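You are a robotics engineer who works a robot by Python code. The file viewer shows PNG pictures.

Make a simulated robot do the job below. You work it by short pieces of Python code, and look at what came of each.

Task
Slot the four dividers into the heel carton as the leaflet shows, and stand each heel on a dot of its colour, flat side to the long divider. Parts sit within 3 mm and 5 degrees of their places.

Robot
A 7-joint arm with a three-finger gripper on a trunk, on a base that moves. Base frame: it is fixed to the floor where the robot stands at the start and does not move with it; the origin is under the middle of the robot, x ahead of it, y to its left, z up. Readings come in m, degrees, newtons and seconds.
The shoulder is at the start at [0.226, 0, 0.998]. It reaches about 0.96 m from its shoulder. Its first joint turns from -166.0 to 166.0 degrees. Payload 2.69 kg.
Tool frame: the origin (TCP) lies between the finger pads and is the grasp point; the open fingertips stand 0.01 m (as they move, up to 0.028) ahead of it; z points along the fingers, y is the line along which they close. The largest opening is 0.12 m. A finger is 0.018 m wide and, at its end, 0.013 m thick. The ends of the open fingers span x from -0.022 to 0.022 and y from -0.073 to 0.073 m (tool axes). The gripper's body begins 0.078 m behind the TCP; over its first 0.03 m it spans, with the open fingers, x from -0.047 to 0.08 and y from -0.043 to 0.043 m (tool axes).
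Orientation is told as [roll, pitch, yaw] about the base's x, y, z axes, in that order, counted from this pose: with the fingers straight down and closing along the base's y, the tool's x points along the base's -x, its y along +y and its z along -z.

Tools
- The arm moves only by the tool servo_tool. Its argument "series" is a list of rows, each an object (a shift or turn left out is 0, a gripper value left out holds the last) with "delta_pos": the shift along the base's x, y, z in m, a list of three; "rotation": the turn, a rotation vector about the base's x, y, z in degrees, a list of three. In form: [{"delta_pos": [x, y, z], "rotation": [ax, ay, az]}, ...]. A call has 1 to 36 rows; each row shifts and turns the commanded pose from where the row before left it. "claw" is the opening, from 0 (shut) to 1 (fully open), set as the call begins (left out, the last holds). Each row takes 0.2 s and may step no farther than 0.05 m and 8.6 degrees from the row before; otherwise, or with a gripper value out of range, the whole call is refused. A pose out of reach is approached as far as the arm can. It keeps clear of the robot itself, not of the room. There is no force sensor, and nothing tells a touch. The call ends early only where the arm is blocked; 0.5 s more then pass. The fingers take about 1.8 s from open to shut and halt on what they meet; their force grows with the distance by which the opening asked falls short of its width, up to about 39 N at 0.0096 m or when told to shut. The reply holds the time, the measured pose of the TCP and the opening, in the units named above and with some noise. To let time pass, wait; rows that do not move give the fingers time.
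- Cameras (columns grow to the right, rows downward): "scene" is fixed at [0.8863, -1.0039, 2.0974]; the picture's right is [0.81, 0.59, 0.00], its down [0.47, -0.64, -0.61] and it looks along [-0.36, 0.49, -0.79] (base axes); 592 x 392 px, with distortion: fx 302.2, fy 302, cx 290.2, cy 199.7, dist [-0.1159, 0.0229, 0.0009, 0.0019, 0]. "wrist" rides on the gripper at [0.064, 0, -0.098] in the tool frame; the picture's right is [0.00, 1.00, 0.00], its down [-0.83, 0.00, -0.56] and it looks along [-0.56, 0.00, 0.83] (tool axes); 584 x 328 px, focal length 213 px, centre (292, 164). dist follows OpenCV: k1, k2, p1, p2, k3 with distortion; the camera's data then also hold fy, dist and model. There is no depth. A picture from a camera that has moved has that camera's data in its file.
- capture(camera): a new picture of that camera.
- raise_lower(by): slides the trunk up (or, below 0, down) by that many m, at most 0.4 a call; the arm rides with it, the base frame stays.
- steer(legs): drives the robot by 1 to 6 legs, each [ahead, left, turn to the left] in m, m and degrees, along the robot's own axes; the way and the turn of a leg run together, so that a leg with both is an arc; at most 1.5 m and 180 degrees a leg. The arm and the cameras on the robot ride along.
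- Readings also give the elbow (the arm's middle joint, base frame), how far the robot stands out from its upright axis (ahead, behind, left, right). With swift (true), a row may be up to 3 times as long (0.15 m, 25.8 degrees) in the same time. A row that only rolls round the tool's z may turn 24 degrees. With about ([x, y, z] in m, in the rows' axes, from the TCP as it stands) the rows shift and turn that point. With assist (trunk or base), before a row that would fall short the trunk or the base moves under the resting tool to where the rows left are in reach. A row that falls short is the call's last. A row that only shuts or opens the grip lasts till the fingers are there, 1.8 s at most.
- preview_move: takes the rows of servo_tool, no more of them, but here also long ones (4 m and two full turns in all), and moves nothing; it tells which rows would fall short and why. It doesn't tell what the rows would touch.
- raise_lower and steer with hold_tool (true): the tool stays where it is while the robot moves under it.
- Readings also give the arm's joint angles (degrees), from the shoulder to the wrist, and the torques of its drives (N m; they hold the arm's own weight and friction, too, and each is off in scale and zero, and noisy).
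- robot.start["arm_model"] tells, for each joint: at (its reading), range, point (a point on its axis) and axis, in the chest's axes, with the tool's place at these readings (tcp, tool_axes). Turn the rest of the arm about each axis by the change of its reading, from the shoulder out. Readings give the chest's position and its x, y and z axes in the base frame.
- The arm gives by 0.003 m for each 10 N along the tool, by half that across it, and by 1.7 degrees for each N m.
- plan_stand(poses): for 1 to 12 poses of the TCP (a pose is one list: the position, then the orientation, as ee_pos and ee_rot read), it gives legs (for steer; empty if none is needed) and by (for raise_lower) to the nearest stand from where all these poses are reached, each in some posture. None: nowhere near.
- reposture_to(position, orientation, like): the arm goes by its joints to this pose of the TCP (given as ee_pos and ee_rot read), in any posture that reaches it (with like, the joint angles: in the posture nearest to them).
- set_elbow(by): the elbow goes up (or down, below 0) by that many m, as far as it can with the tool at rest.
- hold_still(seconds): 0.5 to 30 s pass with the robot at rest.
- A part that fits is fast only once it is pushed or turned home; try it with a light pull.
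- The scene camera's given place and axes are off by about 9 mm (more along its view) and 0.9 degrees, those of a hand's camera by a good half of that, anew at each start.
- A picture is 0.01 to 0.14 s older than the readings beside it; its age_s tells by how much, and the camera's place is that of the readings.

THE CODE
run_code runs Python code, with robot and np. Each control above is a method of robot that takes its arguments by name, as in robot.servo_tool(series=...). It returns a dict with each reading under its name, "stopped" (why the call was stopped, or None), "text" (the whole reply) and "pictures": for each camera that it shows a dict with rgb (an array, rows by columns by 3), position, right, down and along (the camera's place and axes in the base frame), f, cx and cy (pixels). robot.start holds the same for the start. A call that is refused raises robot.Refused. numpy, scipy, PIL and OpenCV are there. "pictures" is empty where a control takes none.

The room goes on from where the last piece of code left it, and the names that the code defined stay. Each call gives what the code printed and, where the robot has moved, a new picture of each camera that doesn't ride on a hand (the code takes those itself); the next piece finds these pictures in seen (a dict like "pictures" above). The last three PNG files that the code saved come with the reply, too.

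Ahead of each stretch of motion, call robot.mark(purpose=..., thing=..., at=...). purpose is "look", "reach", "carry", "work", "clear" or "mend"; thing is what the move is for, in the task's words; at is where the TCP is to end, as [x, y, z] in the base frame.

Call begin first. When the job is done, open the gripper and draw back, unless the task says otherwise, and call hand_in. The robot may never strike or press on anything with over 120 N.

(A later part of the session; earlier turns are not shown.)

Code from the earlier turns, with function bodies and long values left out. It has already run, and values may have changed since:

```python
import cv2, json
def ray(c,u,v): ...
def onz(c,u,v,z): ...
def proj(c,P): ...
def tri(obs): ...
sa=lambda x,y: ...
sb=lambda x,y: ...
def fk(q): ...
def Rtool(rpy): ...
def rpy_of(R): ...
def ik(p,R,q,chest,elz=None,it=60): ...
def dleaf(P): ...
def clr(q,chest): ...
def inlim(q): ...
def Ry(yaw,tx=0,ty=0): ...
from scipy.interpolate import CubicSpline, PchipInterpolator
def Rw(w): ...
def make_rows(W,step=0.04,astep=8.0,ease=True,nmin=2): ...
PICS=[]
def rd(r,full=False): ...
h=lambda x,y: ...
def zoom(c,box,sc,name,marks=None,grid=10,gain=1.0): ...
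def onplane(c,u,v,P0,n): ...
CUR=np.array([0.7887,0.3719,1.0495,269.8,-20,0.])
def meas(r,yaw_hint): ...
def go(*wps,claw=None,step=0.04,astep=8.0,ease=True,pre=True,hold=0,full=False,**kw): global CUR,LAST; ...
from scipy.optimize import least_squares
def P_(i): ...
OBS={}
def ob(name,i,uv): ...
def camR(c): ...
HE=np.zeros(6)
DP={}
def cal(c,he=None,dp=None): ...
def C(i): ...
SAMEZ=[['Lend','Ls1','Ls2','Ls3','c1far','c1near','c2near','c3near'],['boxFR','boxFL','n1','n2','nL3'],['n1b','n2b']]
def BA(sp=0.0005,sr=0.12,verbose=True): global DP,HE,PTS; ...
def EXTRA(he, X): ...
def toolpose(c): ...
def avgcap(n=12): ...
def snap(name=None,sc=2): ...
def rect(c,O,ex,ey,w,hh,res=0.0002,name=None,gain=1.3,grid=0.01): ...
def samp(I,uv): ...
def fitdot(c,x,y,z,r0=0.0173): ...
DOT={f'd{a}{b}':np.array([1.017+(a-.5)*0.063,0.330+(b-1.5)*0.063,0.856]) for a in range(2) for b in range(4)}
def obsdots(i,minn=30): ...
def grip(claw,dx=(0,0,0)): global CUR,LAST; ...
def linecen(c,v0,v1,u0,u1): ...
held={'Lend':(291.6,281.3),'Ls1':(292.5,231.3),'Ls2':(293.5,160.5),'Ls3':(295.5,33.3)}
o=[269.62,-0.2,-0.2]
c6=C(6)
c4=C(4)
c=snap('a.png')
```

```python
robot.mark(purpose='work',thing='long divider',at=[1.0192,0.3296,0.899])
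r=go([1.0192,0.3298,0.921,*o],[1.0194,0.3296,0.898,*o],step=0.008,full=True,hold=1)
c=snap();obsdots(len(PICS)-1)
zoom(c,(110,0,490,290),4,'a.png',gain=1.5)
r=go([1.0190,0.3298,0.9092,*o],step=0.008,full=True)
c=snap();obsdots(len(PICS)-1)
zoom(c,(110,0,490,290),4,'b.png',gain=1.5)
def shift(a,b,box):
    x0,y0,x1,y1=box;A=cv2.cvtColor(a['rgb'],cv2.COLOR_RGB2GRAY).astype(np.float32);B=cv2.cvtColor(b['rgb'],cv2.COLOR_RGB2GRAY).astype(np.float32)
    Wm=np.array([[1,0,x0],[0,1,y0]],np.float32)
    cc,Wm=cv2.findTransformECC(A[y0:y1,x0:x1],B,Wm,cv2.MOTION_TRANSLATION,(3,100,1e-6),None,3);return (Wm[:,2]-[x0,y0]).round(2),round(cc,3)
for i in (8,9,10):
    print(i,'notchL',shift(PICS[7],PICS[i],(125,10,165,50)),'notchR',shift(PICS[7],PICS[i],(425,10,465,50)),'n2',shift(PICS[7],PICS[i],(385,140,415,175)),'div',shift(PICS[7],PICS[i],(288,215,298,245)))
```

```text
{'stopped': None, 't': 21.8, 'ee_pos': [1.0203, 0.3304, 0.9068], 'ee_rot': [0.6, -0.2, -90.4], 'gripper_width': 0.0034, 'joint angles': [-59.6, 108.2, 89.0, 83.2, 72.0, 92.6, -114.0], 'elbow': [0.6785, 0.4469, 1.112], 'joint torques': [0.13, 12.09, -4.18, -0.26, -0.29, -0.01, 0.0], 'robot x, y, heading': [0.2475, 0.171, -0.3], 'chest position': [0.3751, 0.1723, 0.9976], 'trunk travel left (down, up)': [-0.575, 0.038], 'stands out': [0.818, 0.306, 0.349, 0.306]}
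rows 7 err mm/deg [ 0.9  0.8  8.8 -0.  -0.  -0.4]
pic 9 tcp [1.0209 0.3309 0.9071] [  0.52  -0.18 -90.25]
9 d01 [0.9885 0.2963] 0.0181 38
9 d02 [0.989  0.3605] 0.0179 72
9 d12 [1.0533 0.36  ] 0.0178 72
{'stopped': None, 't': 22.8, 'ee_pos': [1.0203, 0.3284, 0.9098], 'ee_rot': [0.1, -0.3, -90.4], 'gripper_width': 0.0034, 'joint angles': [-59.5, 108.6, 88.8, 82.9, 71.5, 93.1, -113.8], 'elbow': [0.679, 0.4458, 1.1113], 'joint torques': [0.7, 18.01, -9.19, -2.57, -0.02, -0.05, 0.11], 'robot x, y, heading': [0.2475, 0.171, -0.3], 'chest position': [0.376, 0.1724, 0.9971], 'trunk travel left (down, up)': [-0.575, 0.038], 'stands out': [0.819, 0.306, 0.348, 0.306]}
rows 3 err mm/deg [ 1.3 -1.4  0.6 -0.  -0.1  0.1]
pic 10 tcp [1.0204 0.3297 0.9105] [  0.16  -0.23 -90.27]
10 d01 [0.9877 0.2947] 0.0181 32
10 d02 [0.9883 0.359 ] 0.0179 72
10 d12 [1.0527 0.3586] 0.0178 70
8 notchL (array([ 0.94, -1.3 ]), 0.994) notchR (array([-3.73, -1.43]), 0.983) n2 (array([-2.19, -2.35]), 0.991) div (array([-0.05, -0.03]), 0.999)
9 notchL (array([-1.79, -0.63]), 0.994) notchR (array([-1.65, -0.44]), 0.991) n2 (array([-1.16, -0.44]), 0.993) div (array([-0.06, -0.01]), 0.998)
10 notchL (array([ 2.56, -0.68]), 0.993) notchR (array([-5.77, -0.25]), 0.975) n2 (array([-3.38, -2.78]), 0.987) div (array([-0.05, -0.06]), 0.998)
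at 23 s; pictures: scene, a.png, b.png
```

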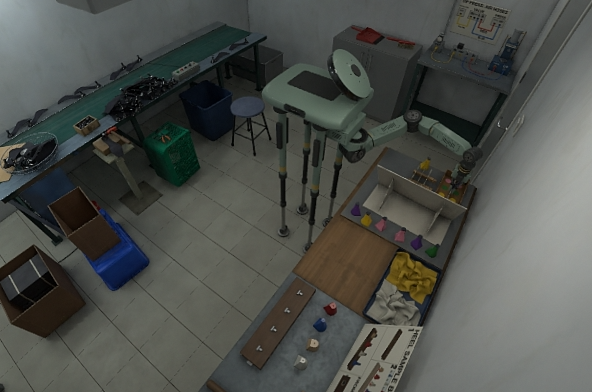

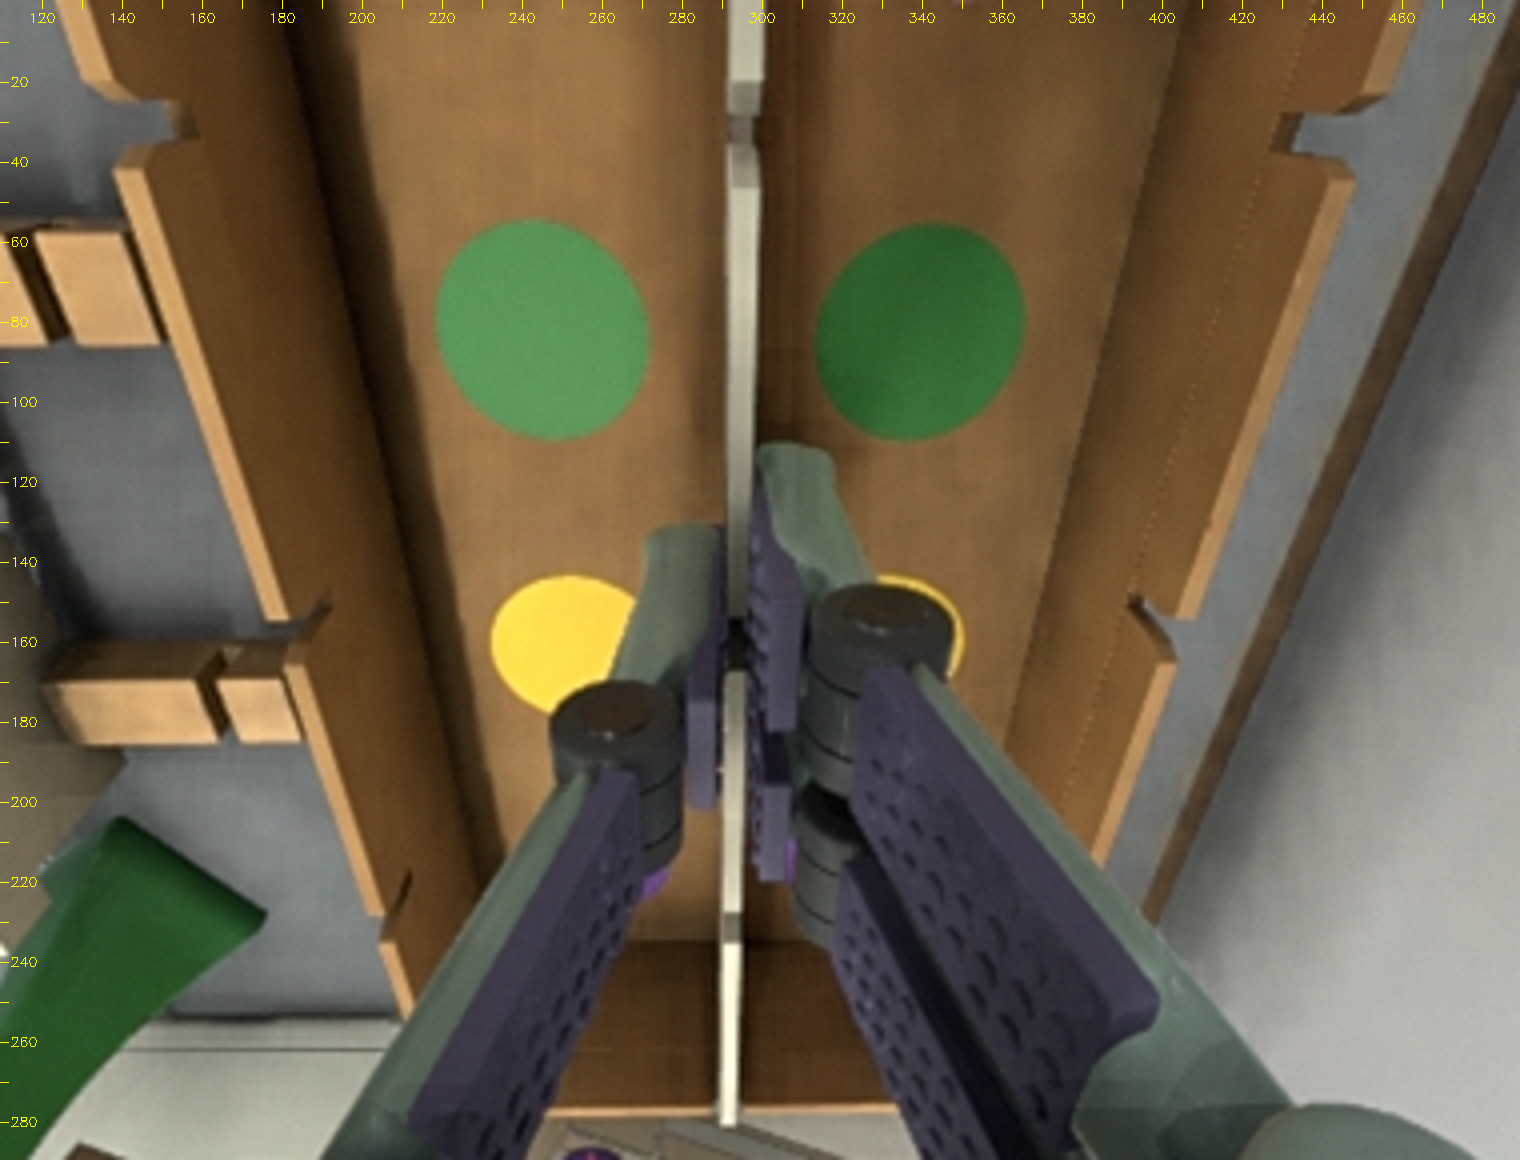

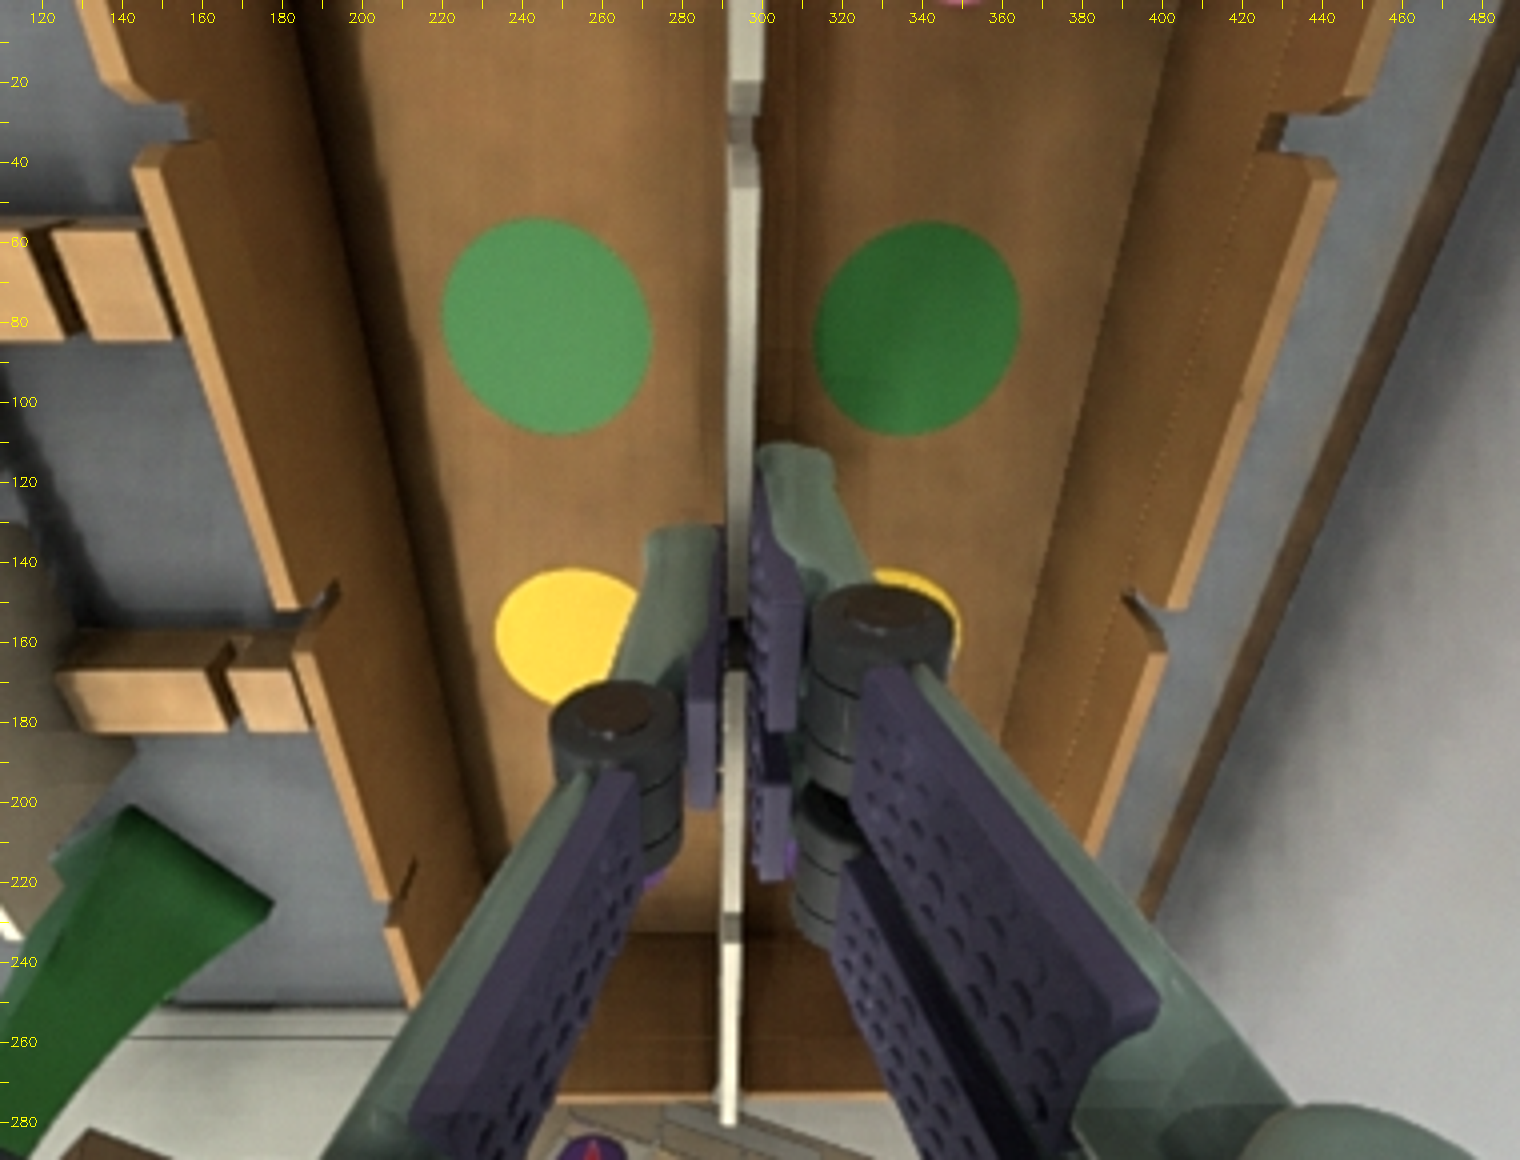

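```python
robot.mark(purpose='carry',thing='long divider',at=[1.0188,0.3296,0.906])
r=go([1.0186,0.3297,0.9058,*o],step=0.006,ease=False)
robot.mark(purpose='clear',thing='long divider',at=[1.0186,0.3297,0.945])
r=grip(0.17)
robot.mark(purpose='reach',thing='cross divider',at=[0.881,0.298,0.907])
o1=[269.85,-0.2,-0.2]
r=go([1.0186,0.3297,0.935,*o],[0.995,0.324,0.958,*o],[0.905,0.303,0.958,*o1],[0.881,0.298,0.936,*o1],[0.881,0.298,0.907,*o1],step=0.028)
c=snap('a.png')
cc=C(len(PICS)-1);mk=[proj(cc,v) for k,v in PTS.items()]
zoom(c,(200,0,400,260),5,'b.png',marks=mk,gain=1.5)
```

```text
{'stopped': None, 't': 23.5, 'ee_pos': [1.0203, 0.3298, 0.9071], 'ee_rot': [0.1, -0.2, -90.4], 'gripper_width': 0.0034, 'joint angles': [-59.7, 108.4, 89.0, 83.4, 71.7, 92.8, -114.0], 'elbow': [0.6788, 0.4462, 1.1132]}
rows 2 err mm/deg [ 1.7  0.1  1.3 -0.  -0.   0.1]
{'stopped': None, 't': 24.3, 'ee_pos': [1.0193, 0.3306, 0.9057], 'ee_rot': [0.0, -0.2, -90.4], 'gripper_width': 0.02, 'joint angles': [-59.7, 108.3, 89.0, 83.4, 71.7, 92.8, -114.0], 'elbow': [0.679, 0.4477, 1.1112]}
{'stopped': None, 't': 26.5, 'ee_pos': [0.8802, 0.2975, 0.908], 'ee_rot': [0.0, -0.2, -90.4], 'gripper_width': 0.02, 'joint angles': [-77.9, 107.7, 78.6, 114.4, 69.1, 92.4, -128.5], 'elbow': [0.5806, 0.4999, 1.1134]}
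rows 9 err mm/deg [-0.8 -0.5  1.  -0.2  0.   0.2]
pic 11 tcp [0.8805 0.2978 0.9083] [  0.05  -0.19 -90.24]
at 27 s; pictures: scene, a.png, b.png
```

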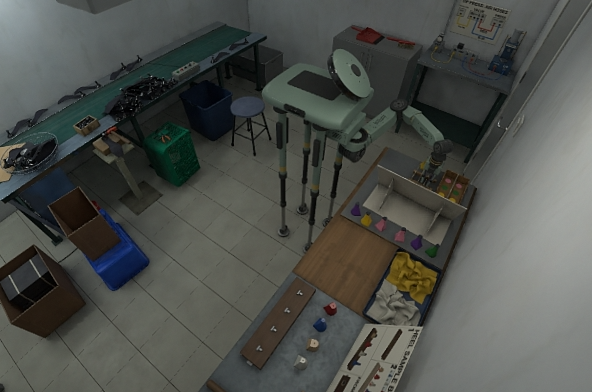

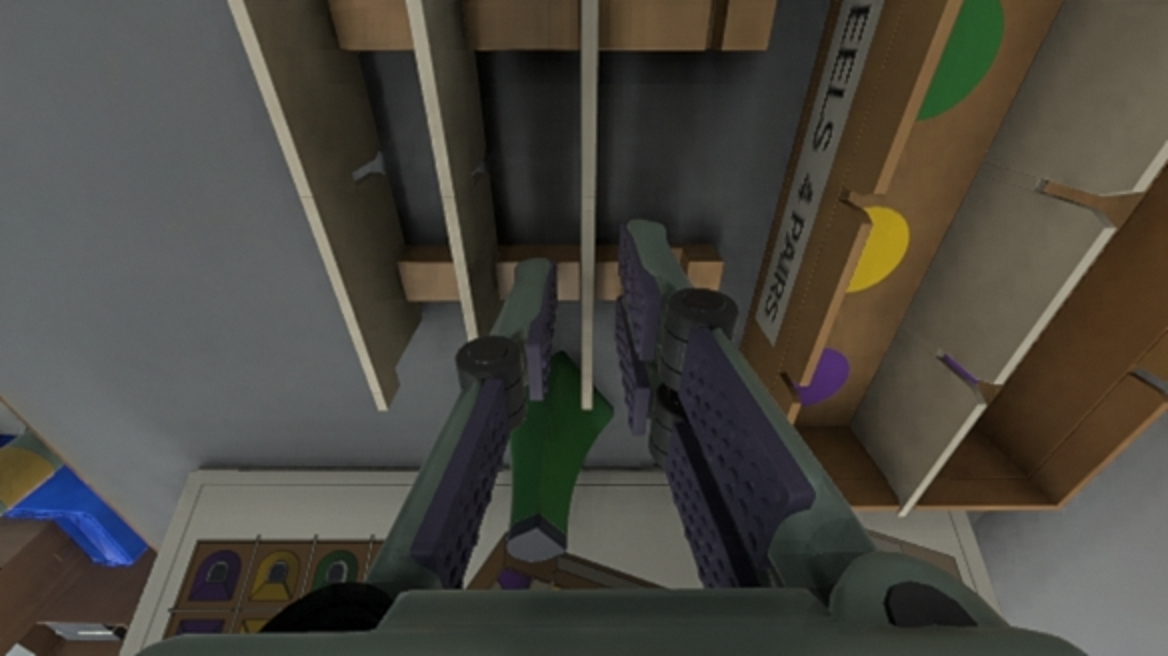

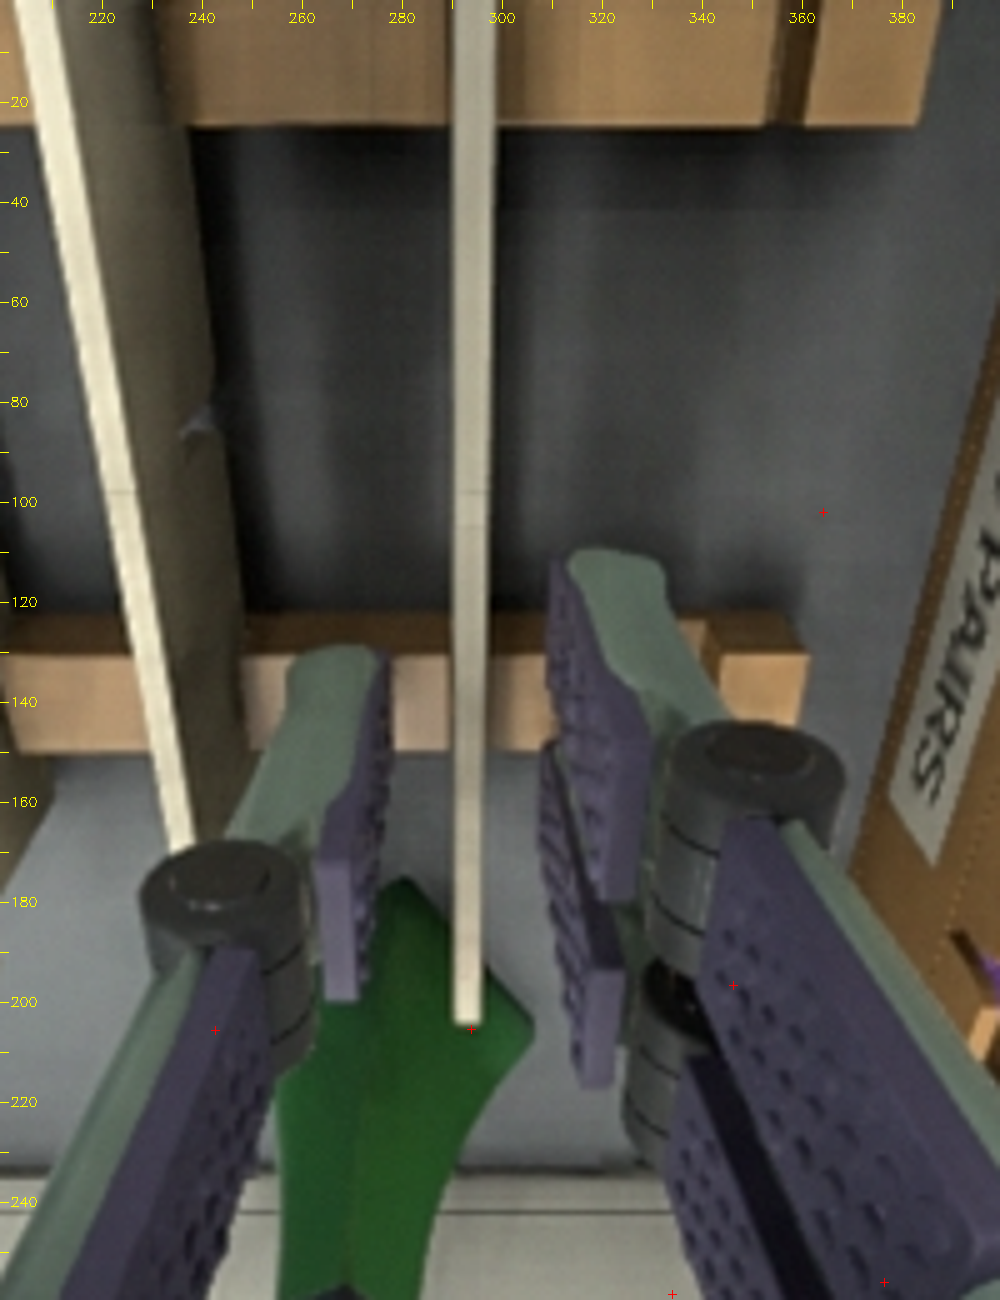

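```python
i=len(PICS)-1
ob('c3far',i,(293.2,204.5));ob('c1far',i,(191.5,204.7));ob('leafc',i,(94.7,235.5));ob('boxFR',i,(530.5,254.5))
r=grip(0.0);cg=snap();IG=len(PICS)-1
robot.mark(purpose='carry',thing='cross divider',at=[0.9878,0.391,0.906])
o2=[179.65,-0.05,0.1]
r=go([0.881,0.298,0.95,*o1],[0.888,0.304,0.975,264,-0.2,-0.2],[0.975,0.38,0.975,188,-0.05,0.1],[0.9878,0.3912,0.961,*o2],step=0.025)
c=snap('a.png');i=len(PICS)-1;obsdots(i)
cc=C(i);mk=[proj(cc,v) for k,v in PTS.items()]
zoom(c,(130,0,480,260),4,'b.png',marks=mk,gain=1.5)
zoom(cg,(140,150,340,260),6,'c.png',gain=1.5)
```

```text
{'stopped': None, 't': 27.7, 'ee_pos': [0.8808, 0.2968, 0.9068], 'ee_rot': [0.0, -0.2, -90.4], 'gripper_width': 0.0033, 'joint angles': [-77.8, 107.8, 78.6, 114.4, 69.1, 92.4, -128.6], 'elbow': [0.5784, 0.4973, 1.1149]}
pic 12 tcp [0.8808 0.2972 0.9077] [  0.05  -0.2  -90.24]
{'stopped': None, 't': 31.2, 'ee_pos': [0.9887, 0.3923, 0.9615], 'ee_rot': [0.0, 0.0, 179.8], 'gripper_width': 0.0033, 'joint angles': [-65.7, 105.9, 78.2, 81.0, 75.7, 103.8, -18.5], 'elbow': [0.6481, 0.4705, 1.1056]}
rows 15 err mm/deg [ 0.9  1.1  0.5  0.2  0.  -0.1]
pic 13 tcp [0.9888 0.3921 0.9618] [ -0.    -0.01 179.91]
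13 d00 [0.9855 0.2366] 0.0176 68
13 d01 [0.9855 0.2992] 0.0177 59
13 d02 [0.9861 0.3629] 0.0176 49
13 d03 [0.9867 0.4266] 0.0177 64
13 d10 [1.0487 0.235 ] 0.0177 64
13 d11 [1.0492 0.2985] 0.0177 63
13 d12 [1.0499 0.3622] 0.0177 61
13 d13 [1.0503 0.426 ] 0.0178 52
at 31 s; pictures: scene, a.png, b.png, c.png
```

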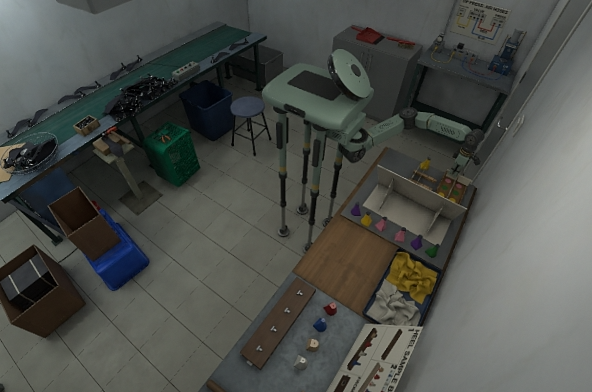

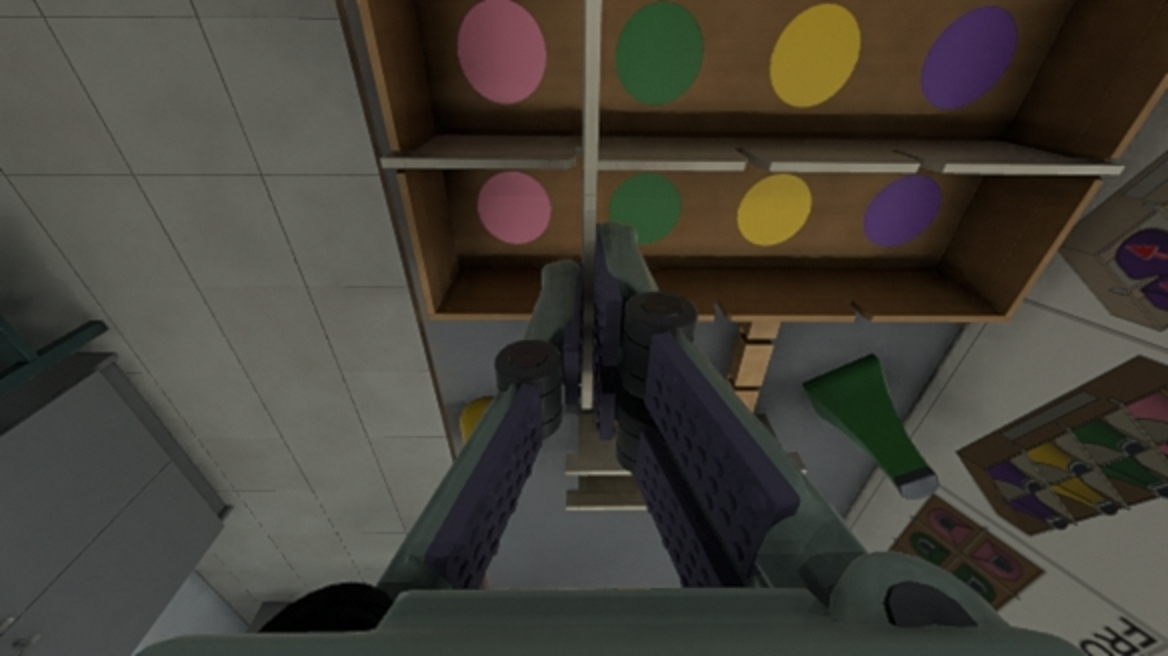

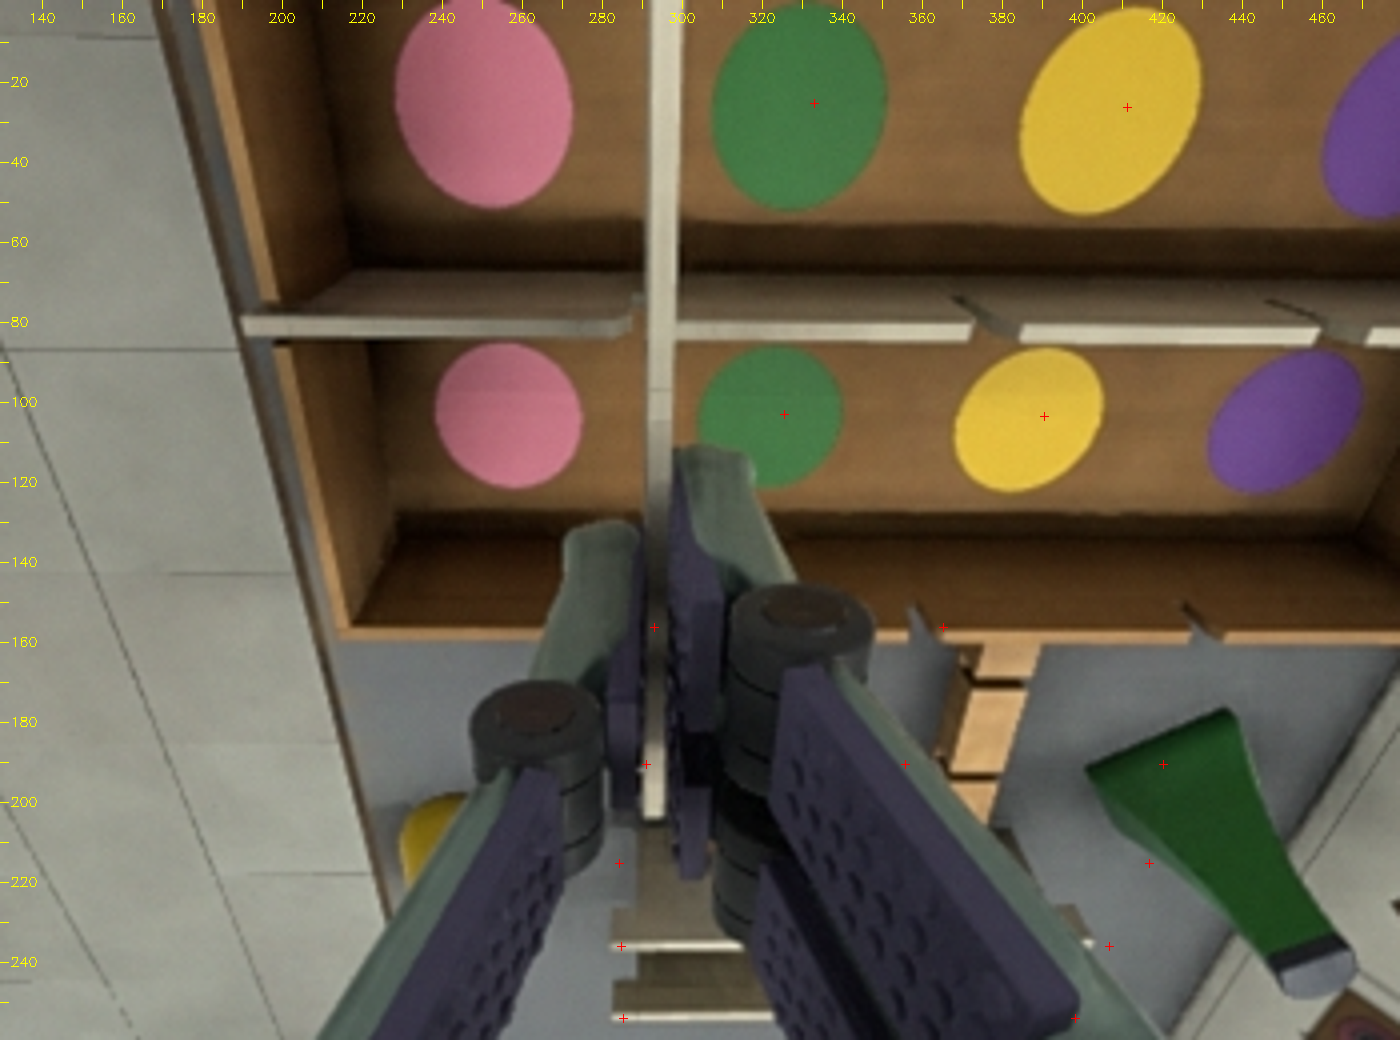

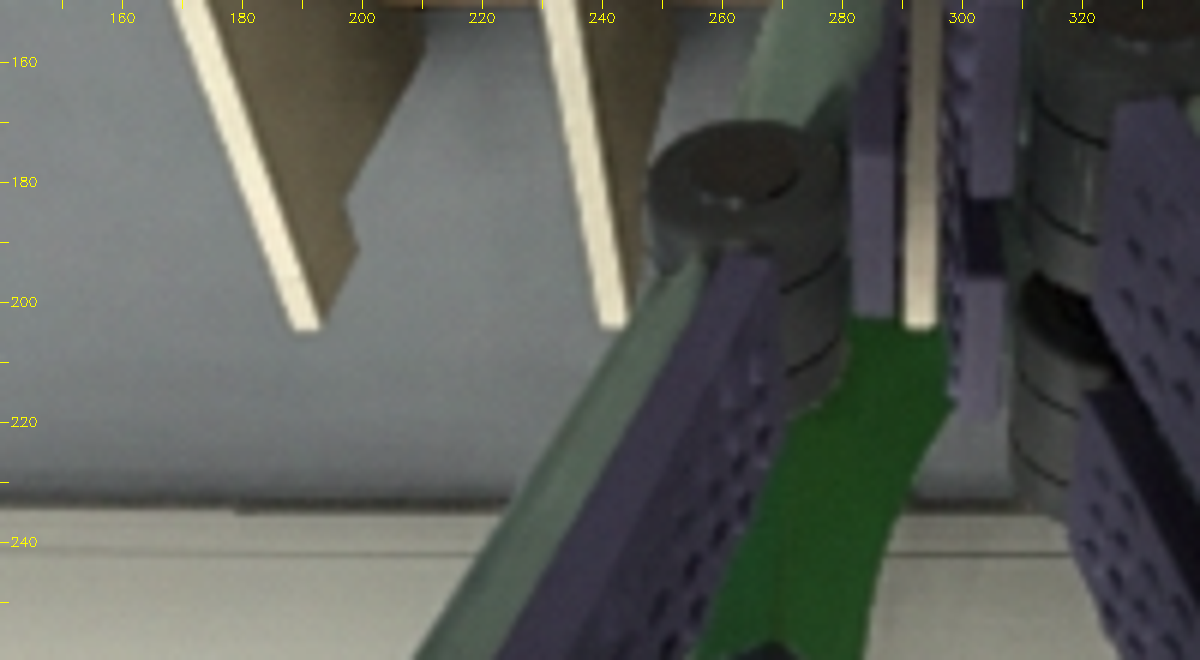

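```python
zoom(PICS[13],(330,60,584,200),6,'a.png',gain=1.6)
zoom(PICS[13],(180,60,340,270),6,'b.png',gain=1.6)
for k,uv in {'nL2':(361.5,158.3),'nL1':(432,158.7),'c2near':(282,235.8),'c1near':(282.4,253.5),'c2far':(403,235.5)}.items(): ob(k,13,uv)
for k,uv in {'c1far':(190.7,204.8),'c2far':(242,204.4),'c3far':(293,204.5)}.items(): ob(k,12,uv)
SAMEZ[1]+=['nL1','nL2','nR3']
BA()
for k,v in PTS.items():print(k,v)
```

```text
HE mm [-1.83 -1.4  -4.84] deg [-0.04  0.52  0.01] sd [0.3  1.06 1.61] [0.1 0.1 0.1]
rms 0.20937862878774482 [(('Ls3', 1), [-1.0, -0.2])]
0 [ 0.1 -0.1 -0. ] [-0.01 -0.   -0.  ]
1 [-0.2  0.3  0.2] [-0.01 -0.02 -0.1 ]
10 [-0.5  0.5 -0.3] [0.02 0.03 0.02]
11 [ 0.3 -0.2 -0.1] [ 0.04 -0.05  0.07]
12 [ 0.2 -0.1  0.1] [-0.    0.    0.01]
13 [-0.1 -0.2  0.5] [-0.04  0.11  0.06]
2 [ 0.8 -0.3  0.4] [-0.01 -0.11 -0.02]
3 [ 0.4  0.7 -0.5] [-0.01 -0.03 -0.01]
4 [-0.5 -0.2 -0.3] [ 0.01  0.06 -0.04]
5 [ 0.   0.3 -0.2] [0.03 0.01 0.01]
6 [0.  0.4 0.4] [ 0.01  0.02 -0.02]
7 [ 0.3 -0.6  0.1] [-0.02 -0.01  0.  ]
8 [ 0.2  0.1 -0.1] [ 0.01 -0.01 -0.  ]
9 [-1.1 -0.6  0. ] [-0.03  0.04  0.02]
w [-0.1  0.  -0.1] [-0.03  0.07  0.03]
Lend [0.9158 0.1971 0.903 ]
Ls1 [0.9162 0.2682 0.903 ]
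Ls2 [0.9162 0.332  0.903 ]
Ls3 [0.9164 0.3959 0.9032]
c1far [0.8112 0.2606 0.903 ]
c1near [0.8117 0.4031 0.903 ]
c2near [0.8466 0.4031 0.9029]
c3near [0.8816 0.403  0.903 ]
boxFR [1.0861 0.1985 0.9021]
boxFL [0.9524 0.1986 0.9021]
n1 [1.0852 0.2655 0.9021]
n2 [1.0855 0.3296 0.9021]
nL3 [0.9548 0.394  0.9021]
n1b [1.0882 0.2611 0.8857]
n2b [1.0887 0.3271 0.8857]
floorFR [1.0834 0.2023 0.8566]
leafc [0.6677 0.1723 0.859 ]
leafx [0.809  0.1006 0.9771]
leaf3 [0.7998 0.0419 1.0797]
ptip [ 0.6534 -0.08    0.9248]
ytip [ 0.7214 -0.1018  0.9232]
foot [ 0.6656 -0.0214  0.8535]
mat [ 0.597  -0.134   0.8481]
d02 [0.9879 0.3621 0.8565]
d10 [1.0509 0.2339 0.8566]
d11 [1.0514 0.2977 0.8566]
d12 [1.0521 0.3616 0.8564]
d01 [0.9875 0.298  0.8566]
d03 [0.9883 0.4261 0.8566]
d13 [1.0523 0.4256 0.8565]
nR3 [1.0859 0.3935 0.9021]
nL2 [0.9543 0.33   0.902 ]
nL1 [0.9539 0.2659 0.9021]
c2far [0.8461 0.2604 0.903 ]
c3far [0.8811 0.2604 0.9031]
at 31 s; pictures: a.png, b.png
```

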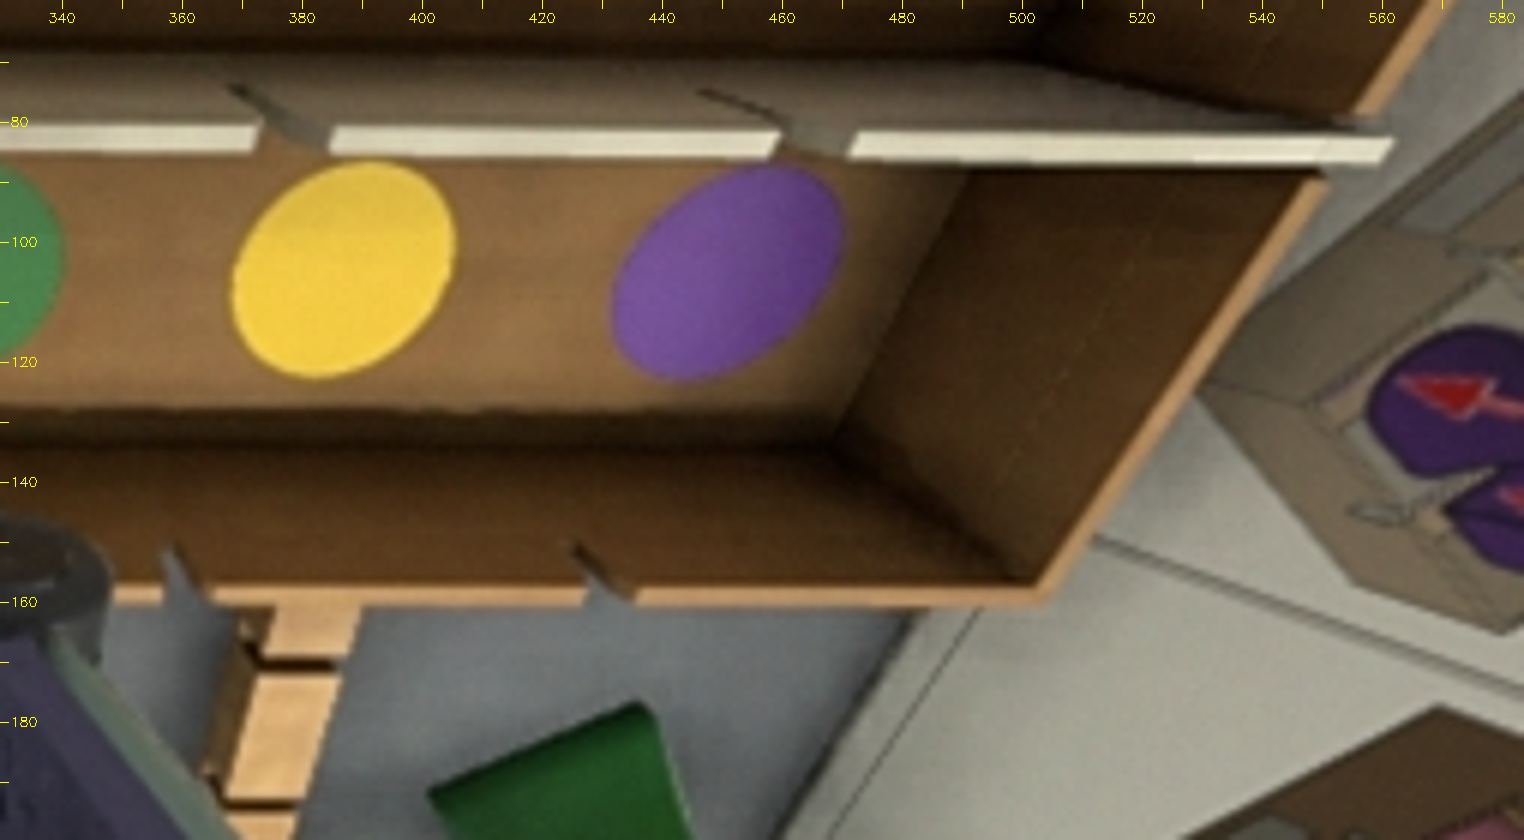

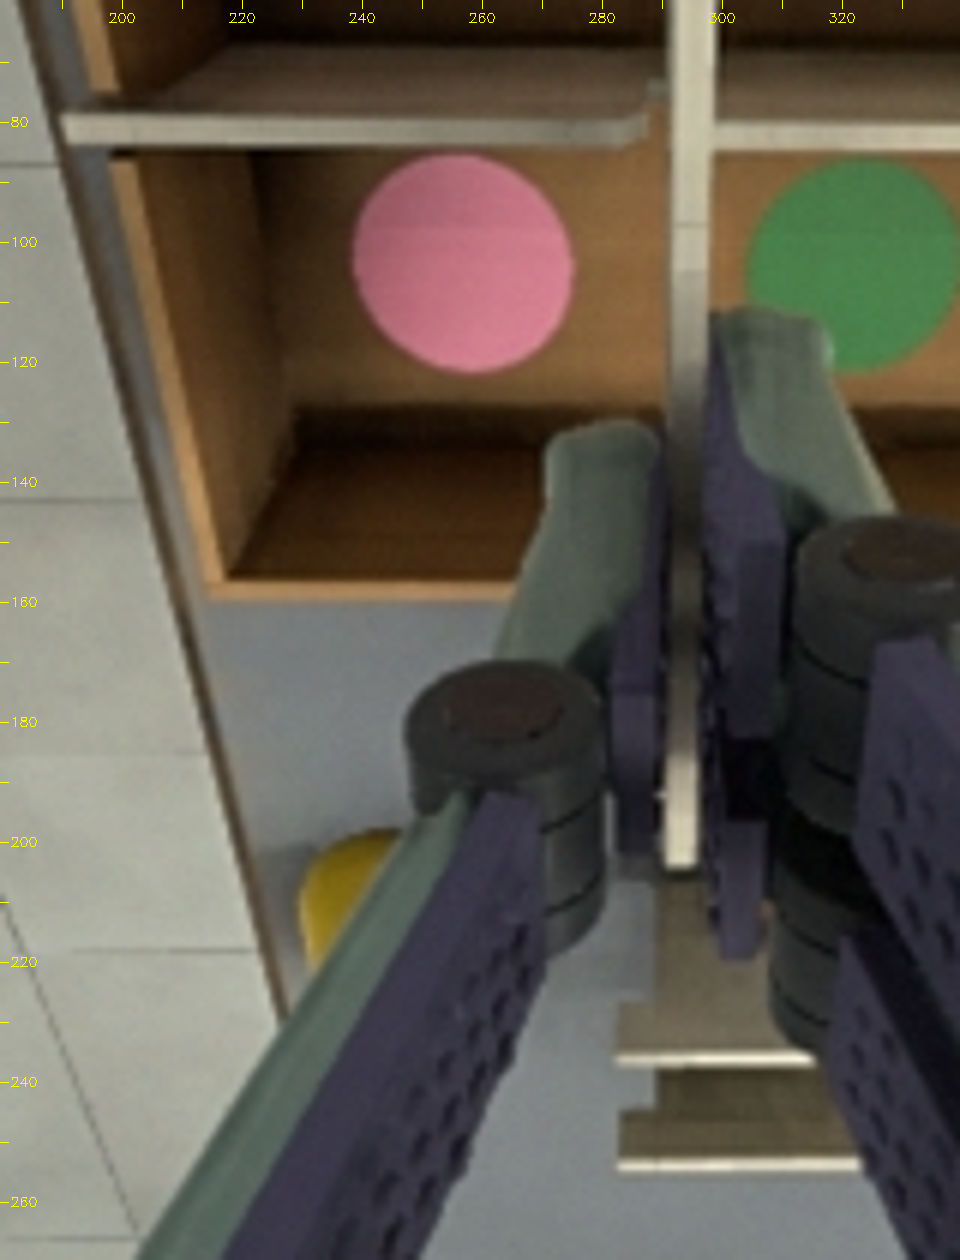

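```python
def ucen(c,v0,v1,u0=286,u1=304):
    g=c['rgb'][v0:v1,u0:u1].astype(float).mean(0)[:,2]
    f=CubicSpline(np.arange(u0,u1),g);u=np.arange(u0,u1-1,0.05);d=f(u,1)
    return (u[np.argmax(d)]+u[np.argmin(d)])/2
def heldpts(ig,i,pts,z):
    a,b=C(ig),C(i);out=[]
    for uv in pts:
        P=onz(a,*uv,z);q=camR(a).T@(P-a['position']);out.append(b['position']+camR(b)@q)
    return np.array(out)
print([round(ucen(PICS[13],v,v+6),2) for v in (2,30,58,90,194)],[round(ucen(PICS[12],v,v+6),2) for v in (2,30,58,90,194)])
H=heldpts(12,13,[(293.0,204.3),(294.4,97.1),(294.3,104.3),(ucen(PICS[13],2,8),4.5)],PTS['c3far'][2]);print(H)
print('divider half length',(PTS['c3near'][1]-PTS['c3far'][1])/2,'centre x by end',H[0,0]+(PTS['c3near'][1]-PTS['c3far'][1])/2,'by seam',H[1:3,0].mean())
c=C(13)
for n,uv in [('Ltop+y end',(190.3,80.8)),('Ls2',(378.8,82.9)),('Ls1',(465.4,83.6)),('Lend',(561,84.6))]:print(n,onz(c,*uv,0.9022))
print('carton centre x at y=.394',(PTS['nL3']+PTS['nR3'])/2,(PTS['d02']+PTS['d03']+PTS['d12']+PTS['d13'])/4)
print('TCP BA',PICS[13]['r']['ee_pos']+DP[13][:3],CUR)
Rrel=camR(C(13))@camR(C(12)).T;print('divider up',Rrel@[0,0,1])
```

```text
[np.float64(296.38), np.float64(295.95), np.float64(294.85), np.float64(294.6), np.float64(292.98)] [np.float64(295.6), np.float64(296.08), np.float64(295.55), np.float64(294.8), np.float64(292.93)]
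[[0.9522 0.3917 0.9575]
 [1.0253 0.3915 0.9576]
 [1.0217 0.3916 0.9576]
 [1.062  0.3911 0.9576]]
divider half length 0.07132723028149363 centre x by end 1.0235024058783204 by seam 1.0235292551684996
Ltop+y end [1.0204 0.4653 0.9022]
Ls2 [1.0193 0.3291 0.9022]
Ls1 [1.0189 0.2655 0.9022]
Lend [1.0184 0.1944 0.9022]
carton centre x at y=.394 [1.0203 0.3937 0.9021] [1.0201 0.3938 0.8565]
TCP BA [0.9887 0.3919 0.9622] [  0.9878   0.3912   0.961  179.65    -0.05     0.1   ]
divider up [-0.0014 -0.0002  1.    ]
at 31 s; pictures: none, as the robot has not moved
```

```python
r=go([0.9847,0.3931,0.954,*o2],step=0.006,ease=False)
def pnp(i,minn=30):
    # refine this picture's pose from the dots only
    c0=cal(P_(i));obs=[]
    for k in DOT:
        if k not in PTS:continue
        f=fitdot(c0,*PTS[k])
        if f and f[2]>=minn: obs.append((PTS[k],proj(c0,np.r_[f[0],PTS[k][2]])[0]))
    def res(dp):
        c=cal(P_(i),HE,dp)
        return np.r_[np.concatenate([(proj(c,P)[0]-uv)/0.25 for P,uv in obs]),dp[:3]/0.0006,dp[3:]/np.radians(0.12)]
    s_=least_squares(res,np.zeros(6),x_scale=1e-3,loss='soft_l1',f_scale=2);DP[i]=s_.x
    print('pnp',i,len(obs),(s_.x[:3]*1e3).round(1),np.degrees(s_.x[3:]).round(2),'rms px',(0.25*np.sqrt(np.mean(s_.fun[:-6]**2))).round(2),'TCP',P_(i)['r']['ee_pos']+s_.x[:3])
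c=snap('a.png');i=len(PICS)-1;obsdots(i);pnp(i)
HP=[(293.0,204.3),(294.4,97.1),(294.3,104.3),(296.0,4.5)]
H=heldpts(12,i,HP,PTS['c3far'][2]);print(H,'centre x',H[0,0]+0.07133)
```

```text
{'stopped': None, 't': 32.1, 'ee_pos': [0.9837, 0.395, 0.9538], 'ee_rot': [0.0, 0.0, 179.8], 'gripper_width': 0.0033, 'joint angles': [-66.6, 105.3, 78.4, 82.4, 76.0, 103.2, -18.9], 'elbow': [0.6456, 0.4751, 1.1002]}
rows 2 err mm/deg [-1.   1.9 -0.2  0.2  0.  -0.1]
pic 14 tcp [0.9844 0.3944 0.9549] [  0.03  -0.01 179.94]
14 d00 [0.9861 0.234 ] 0.0178 68
14 d01 [0.9868 0.2983] 0.0178 56
14 d02 [0.9876 0.3623] 0.0177 54
14 d03 [0.988  0.4263] 0.0178 67
14 d10 [1.0502 0.2339] 0.0178 53
14 d11 [1.0507 0.2977] 0.0178 55
14 d12 [1.0515 0.3616] 0.0178 48
14 d13 [1.052  0.4256] 0.0178 51
pnp 14 7 [ 0.4 -0.2  0. ] [0.02 0.   0.1 ] rms px 0.08 TCP [0.9849 0.3942 0.9549]
[[0.9483 0.394  0.9501]
 [1.0215 0.3939 0.9504]
 [1.0179 0.3939 0.9504]
 [1.0581 0.3937 0.9505]] centre x 1.0196698143221754
at 32 s; pictures: scene, a.png
```

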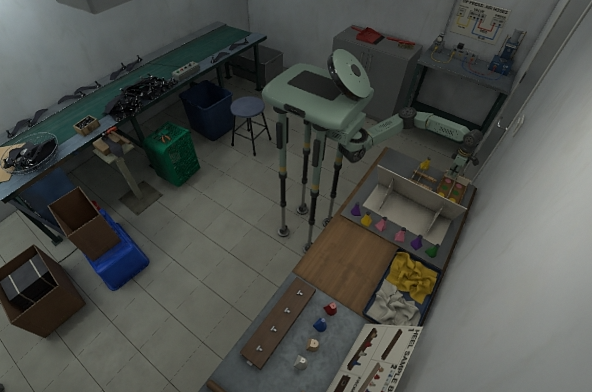

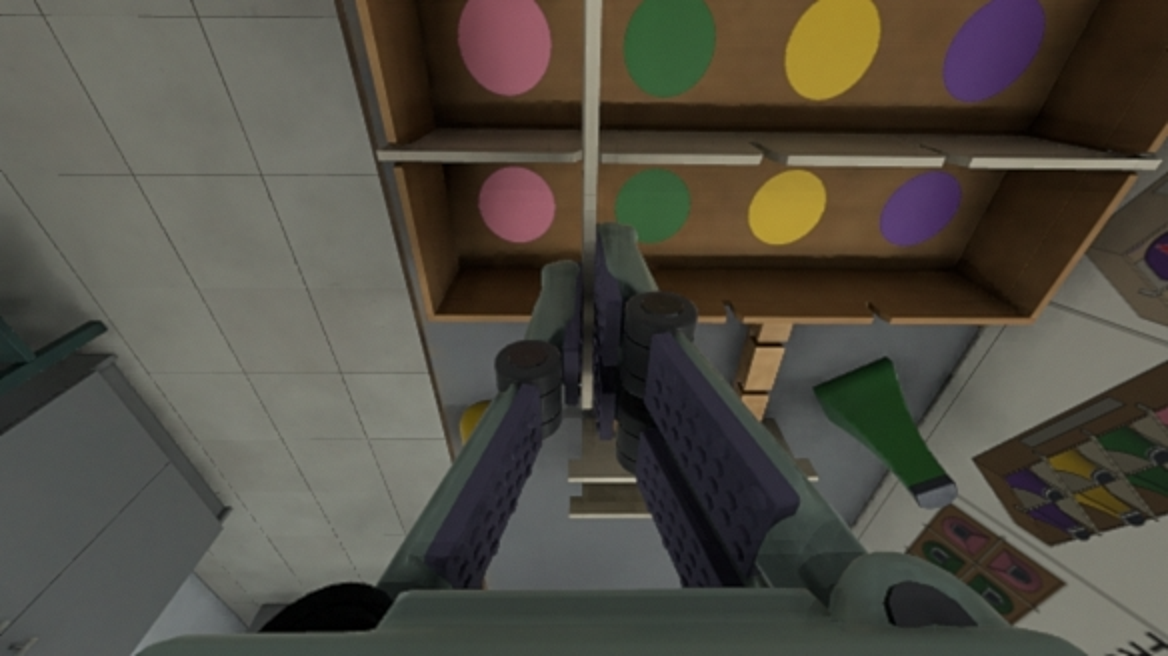

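```python
def insert(x,y,zs=(0.943,0.9035)):
    r=go([x,y,zs[0],*o2],step=0.007,ease=False)
    if r['ee_pos'][2]-zs[0]>0.003: print('BLOCKED');return False
    r=go([x,y,zs[1],*o2],step=0.008,full=True)
    return r['ee_pos'][2]<0.9095
robot.mark(purpose='carry',thing='cross divider',at=[0.9851,0.3928,0.906])
print(insert(0.9851,0.3928))
c=snap('a.png');i=len(PICS)-1;pnp(i)
H=heldpts(12,i,HP,PTS['c3far'][2]);print(H,'centre x',H[0,0]+0.07133)
zoom(c,(150,40,450,250),4,'b.png',gain=1.6)
```

```text
{'stopped': None, 't': 33.0, 'ee_pos': [0.9851, 0.3928, 0.9458], 'ee_rot': [0.0, 0.0, 179.8], 'gripper_width': 0.0033, 'joint angles': [-66.8, 104.6, 79.0, 83.2, 76.6, 102.3, -19.2], 'elbow': [0.6412, 0.4759, 1.0956]}
rows 2 err mm/deg [ 0.   0.   2.8  0.2  0.  -0.1]
{'stopped': None, 't': 34.6, 'ee_pos': [0.9848, 0.3916, 0.9075], 'ee_rot': [0.0, -0.1, 179.8], 'gripper_width': 0.0033, 'joint angles': [-67.5, 101.9, 81.3, 85.8, 78.6, 99.5, -20.0], 'elbow': [0.641, 0.4831, 1.0779], 'joint torques': [0.57, 14.29, -6.33, -1.64, 0.22, -0.44, 0.08], 'robot x, y, heading': [0.2475, 0.171, -0.3], 'chest position': [0.3756, 0.1723, 0.9976], 'trunk travel left (down, up)': [-0.575, 0.038], 'stands out': [0.823, 0.306, 0.377, 0.306]}
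rows 6 err mm/deg [-0.3 -1.2  4.   0.2  0.1 -0. ]
True
pic 15 tcp [0.9853 0.3928 0.9079] [ -0.02  -0.05 179.93]
pnp 15 6 [ 0.3  1.  -0.4] [0.02 0.03 0.1 ] rms px 0.12 TCP [0.9856 0.3937 0.9075]
[[0.9491 0.3936 0.9027]
 [1.0222 0.3934 0.9029]
 [1.0186 0.3935 0.9029]
 [1.0589 0.3932 0.903 ]] centre x 1.0203973116094165
at 35 s; pictures: scene, a.png, b.png
```

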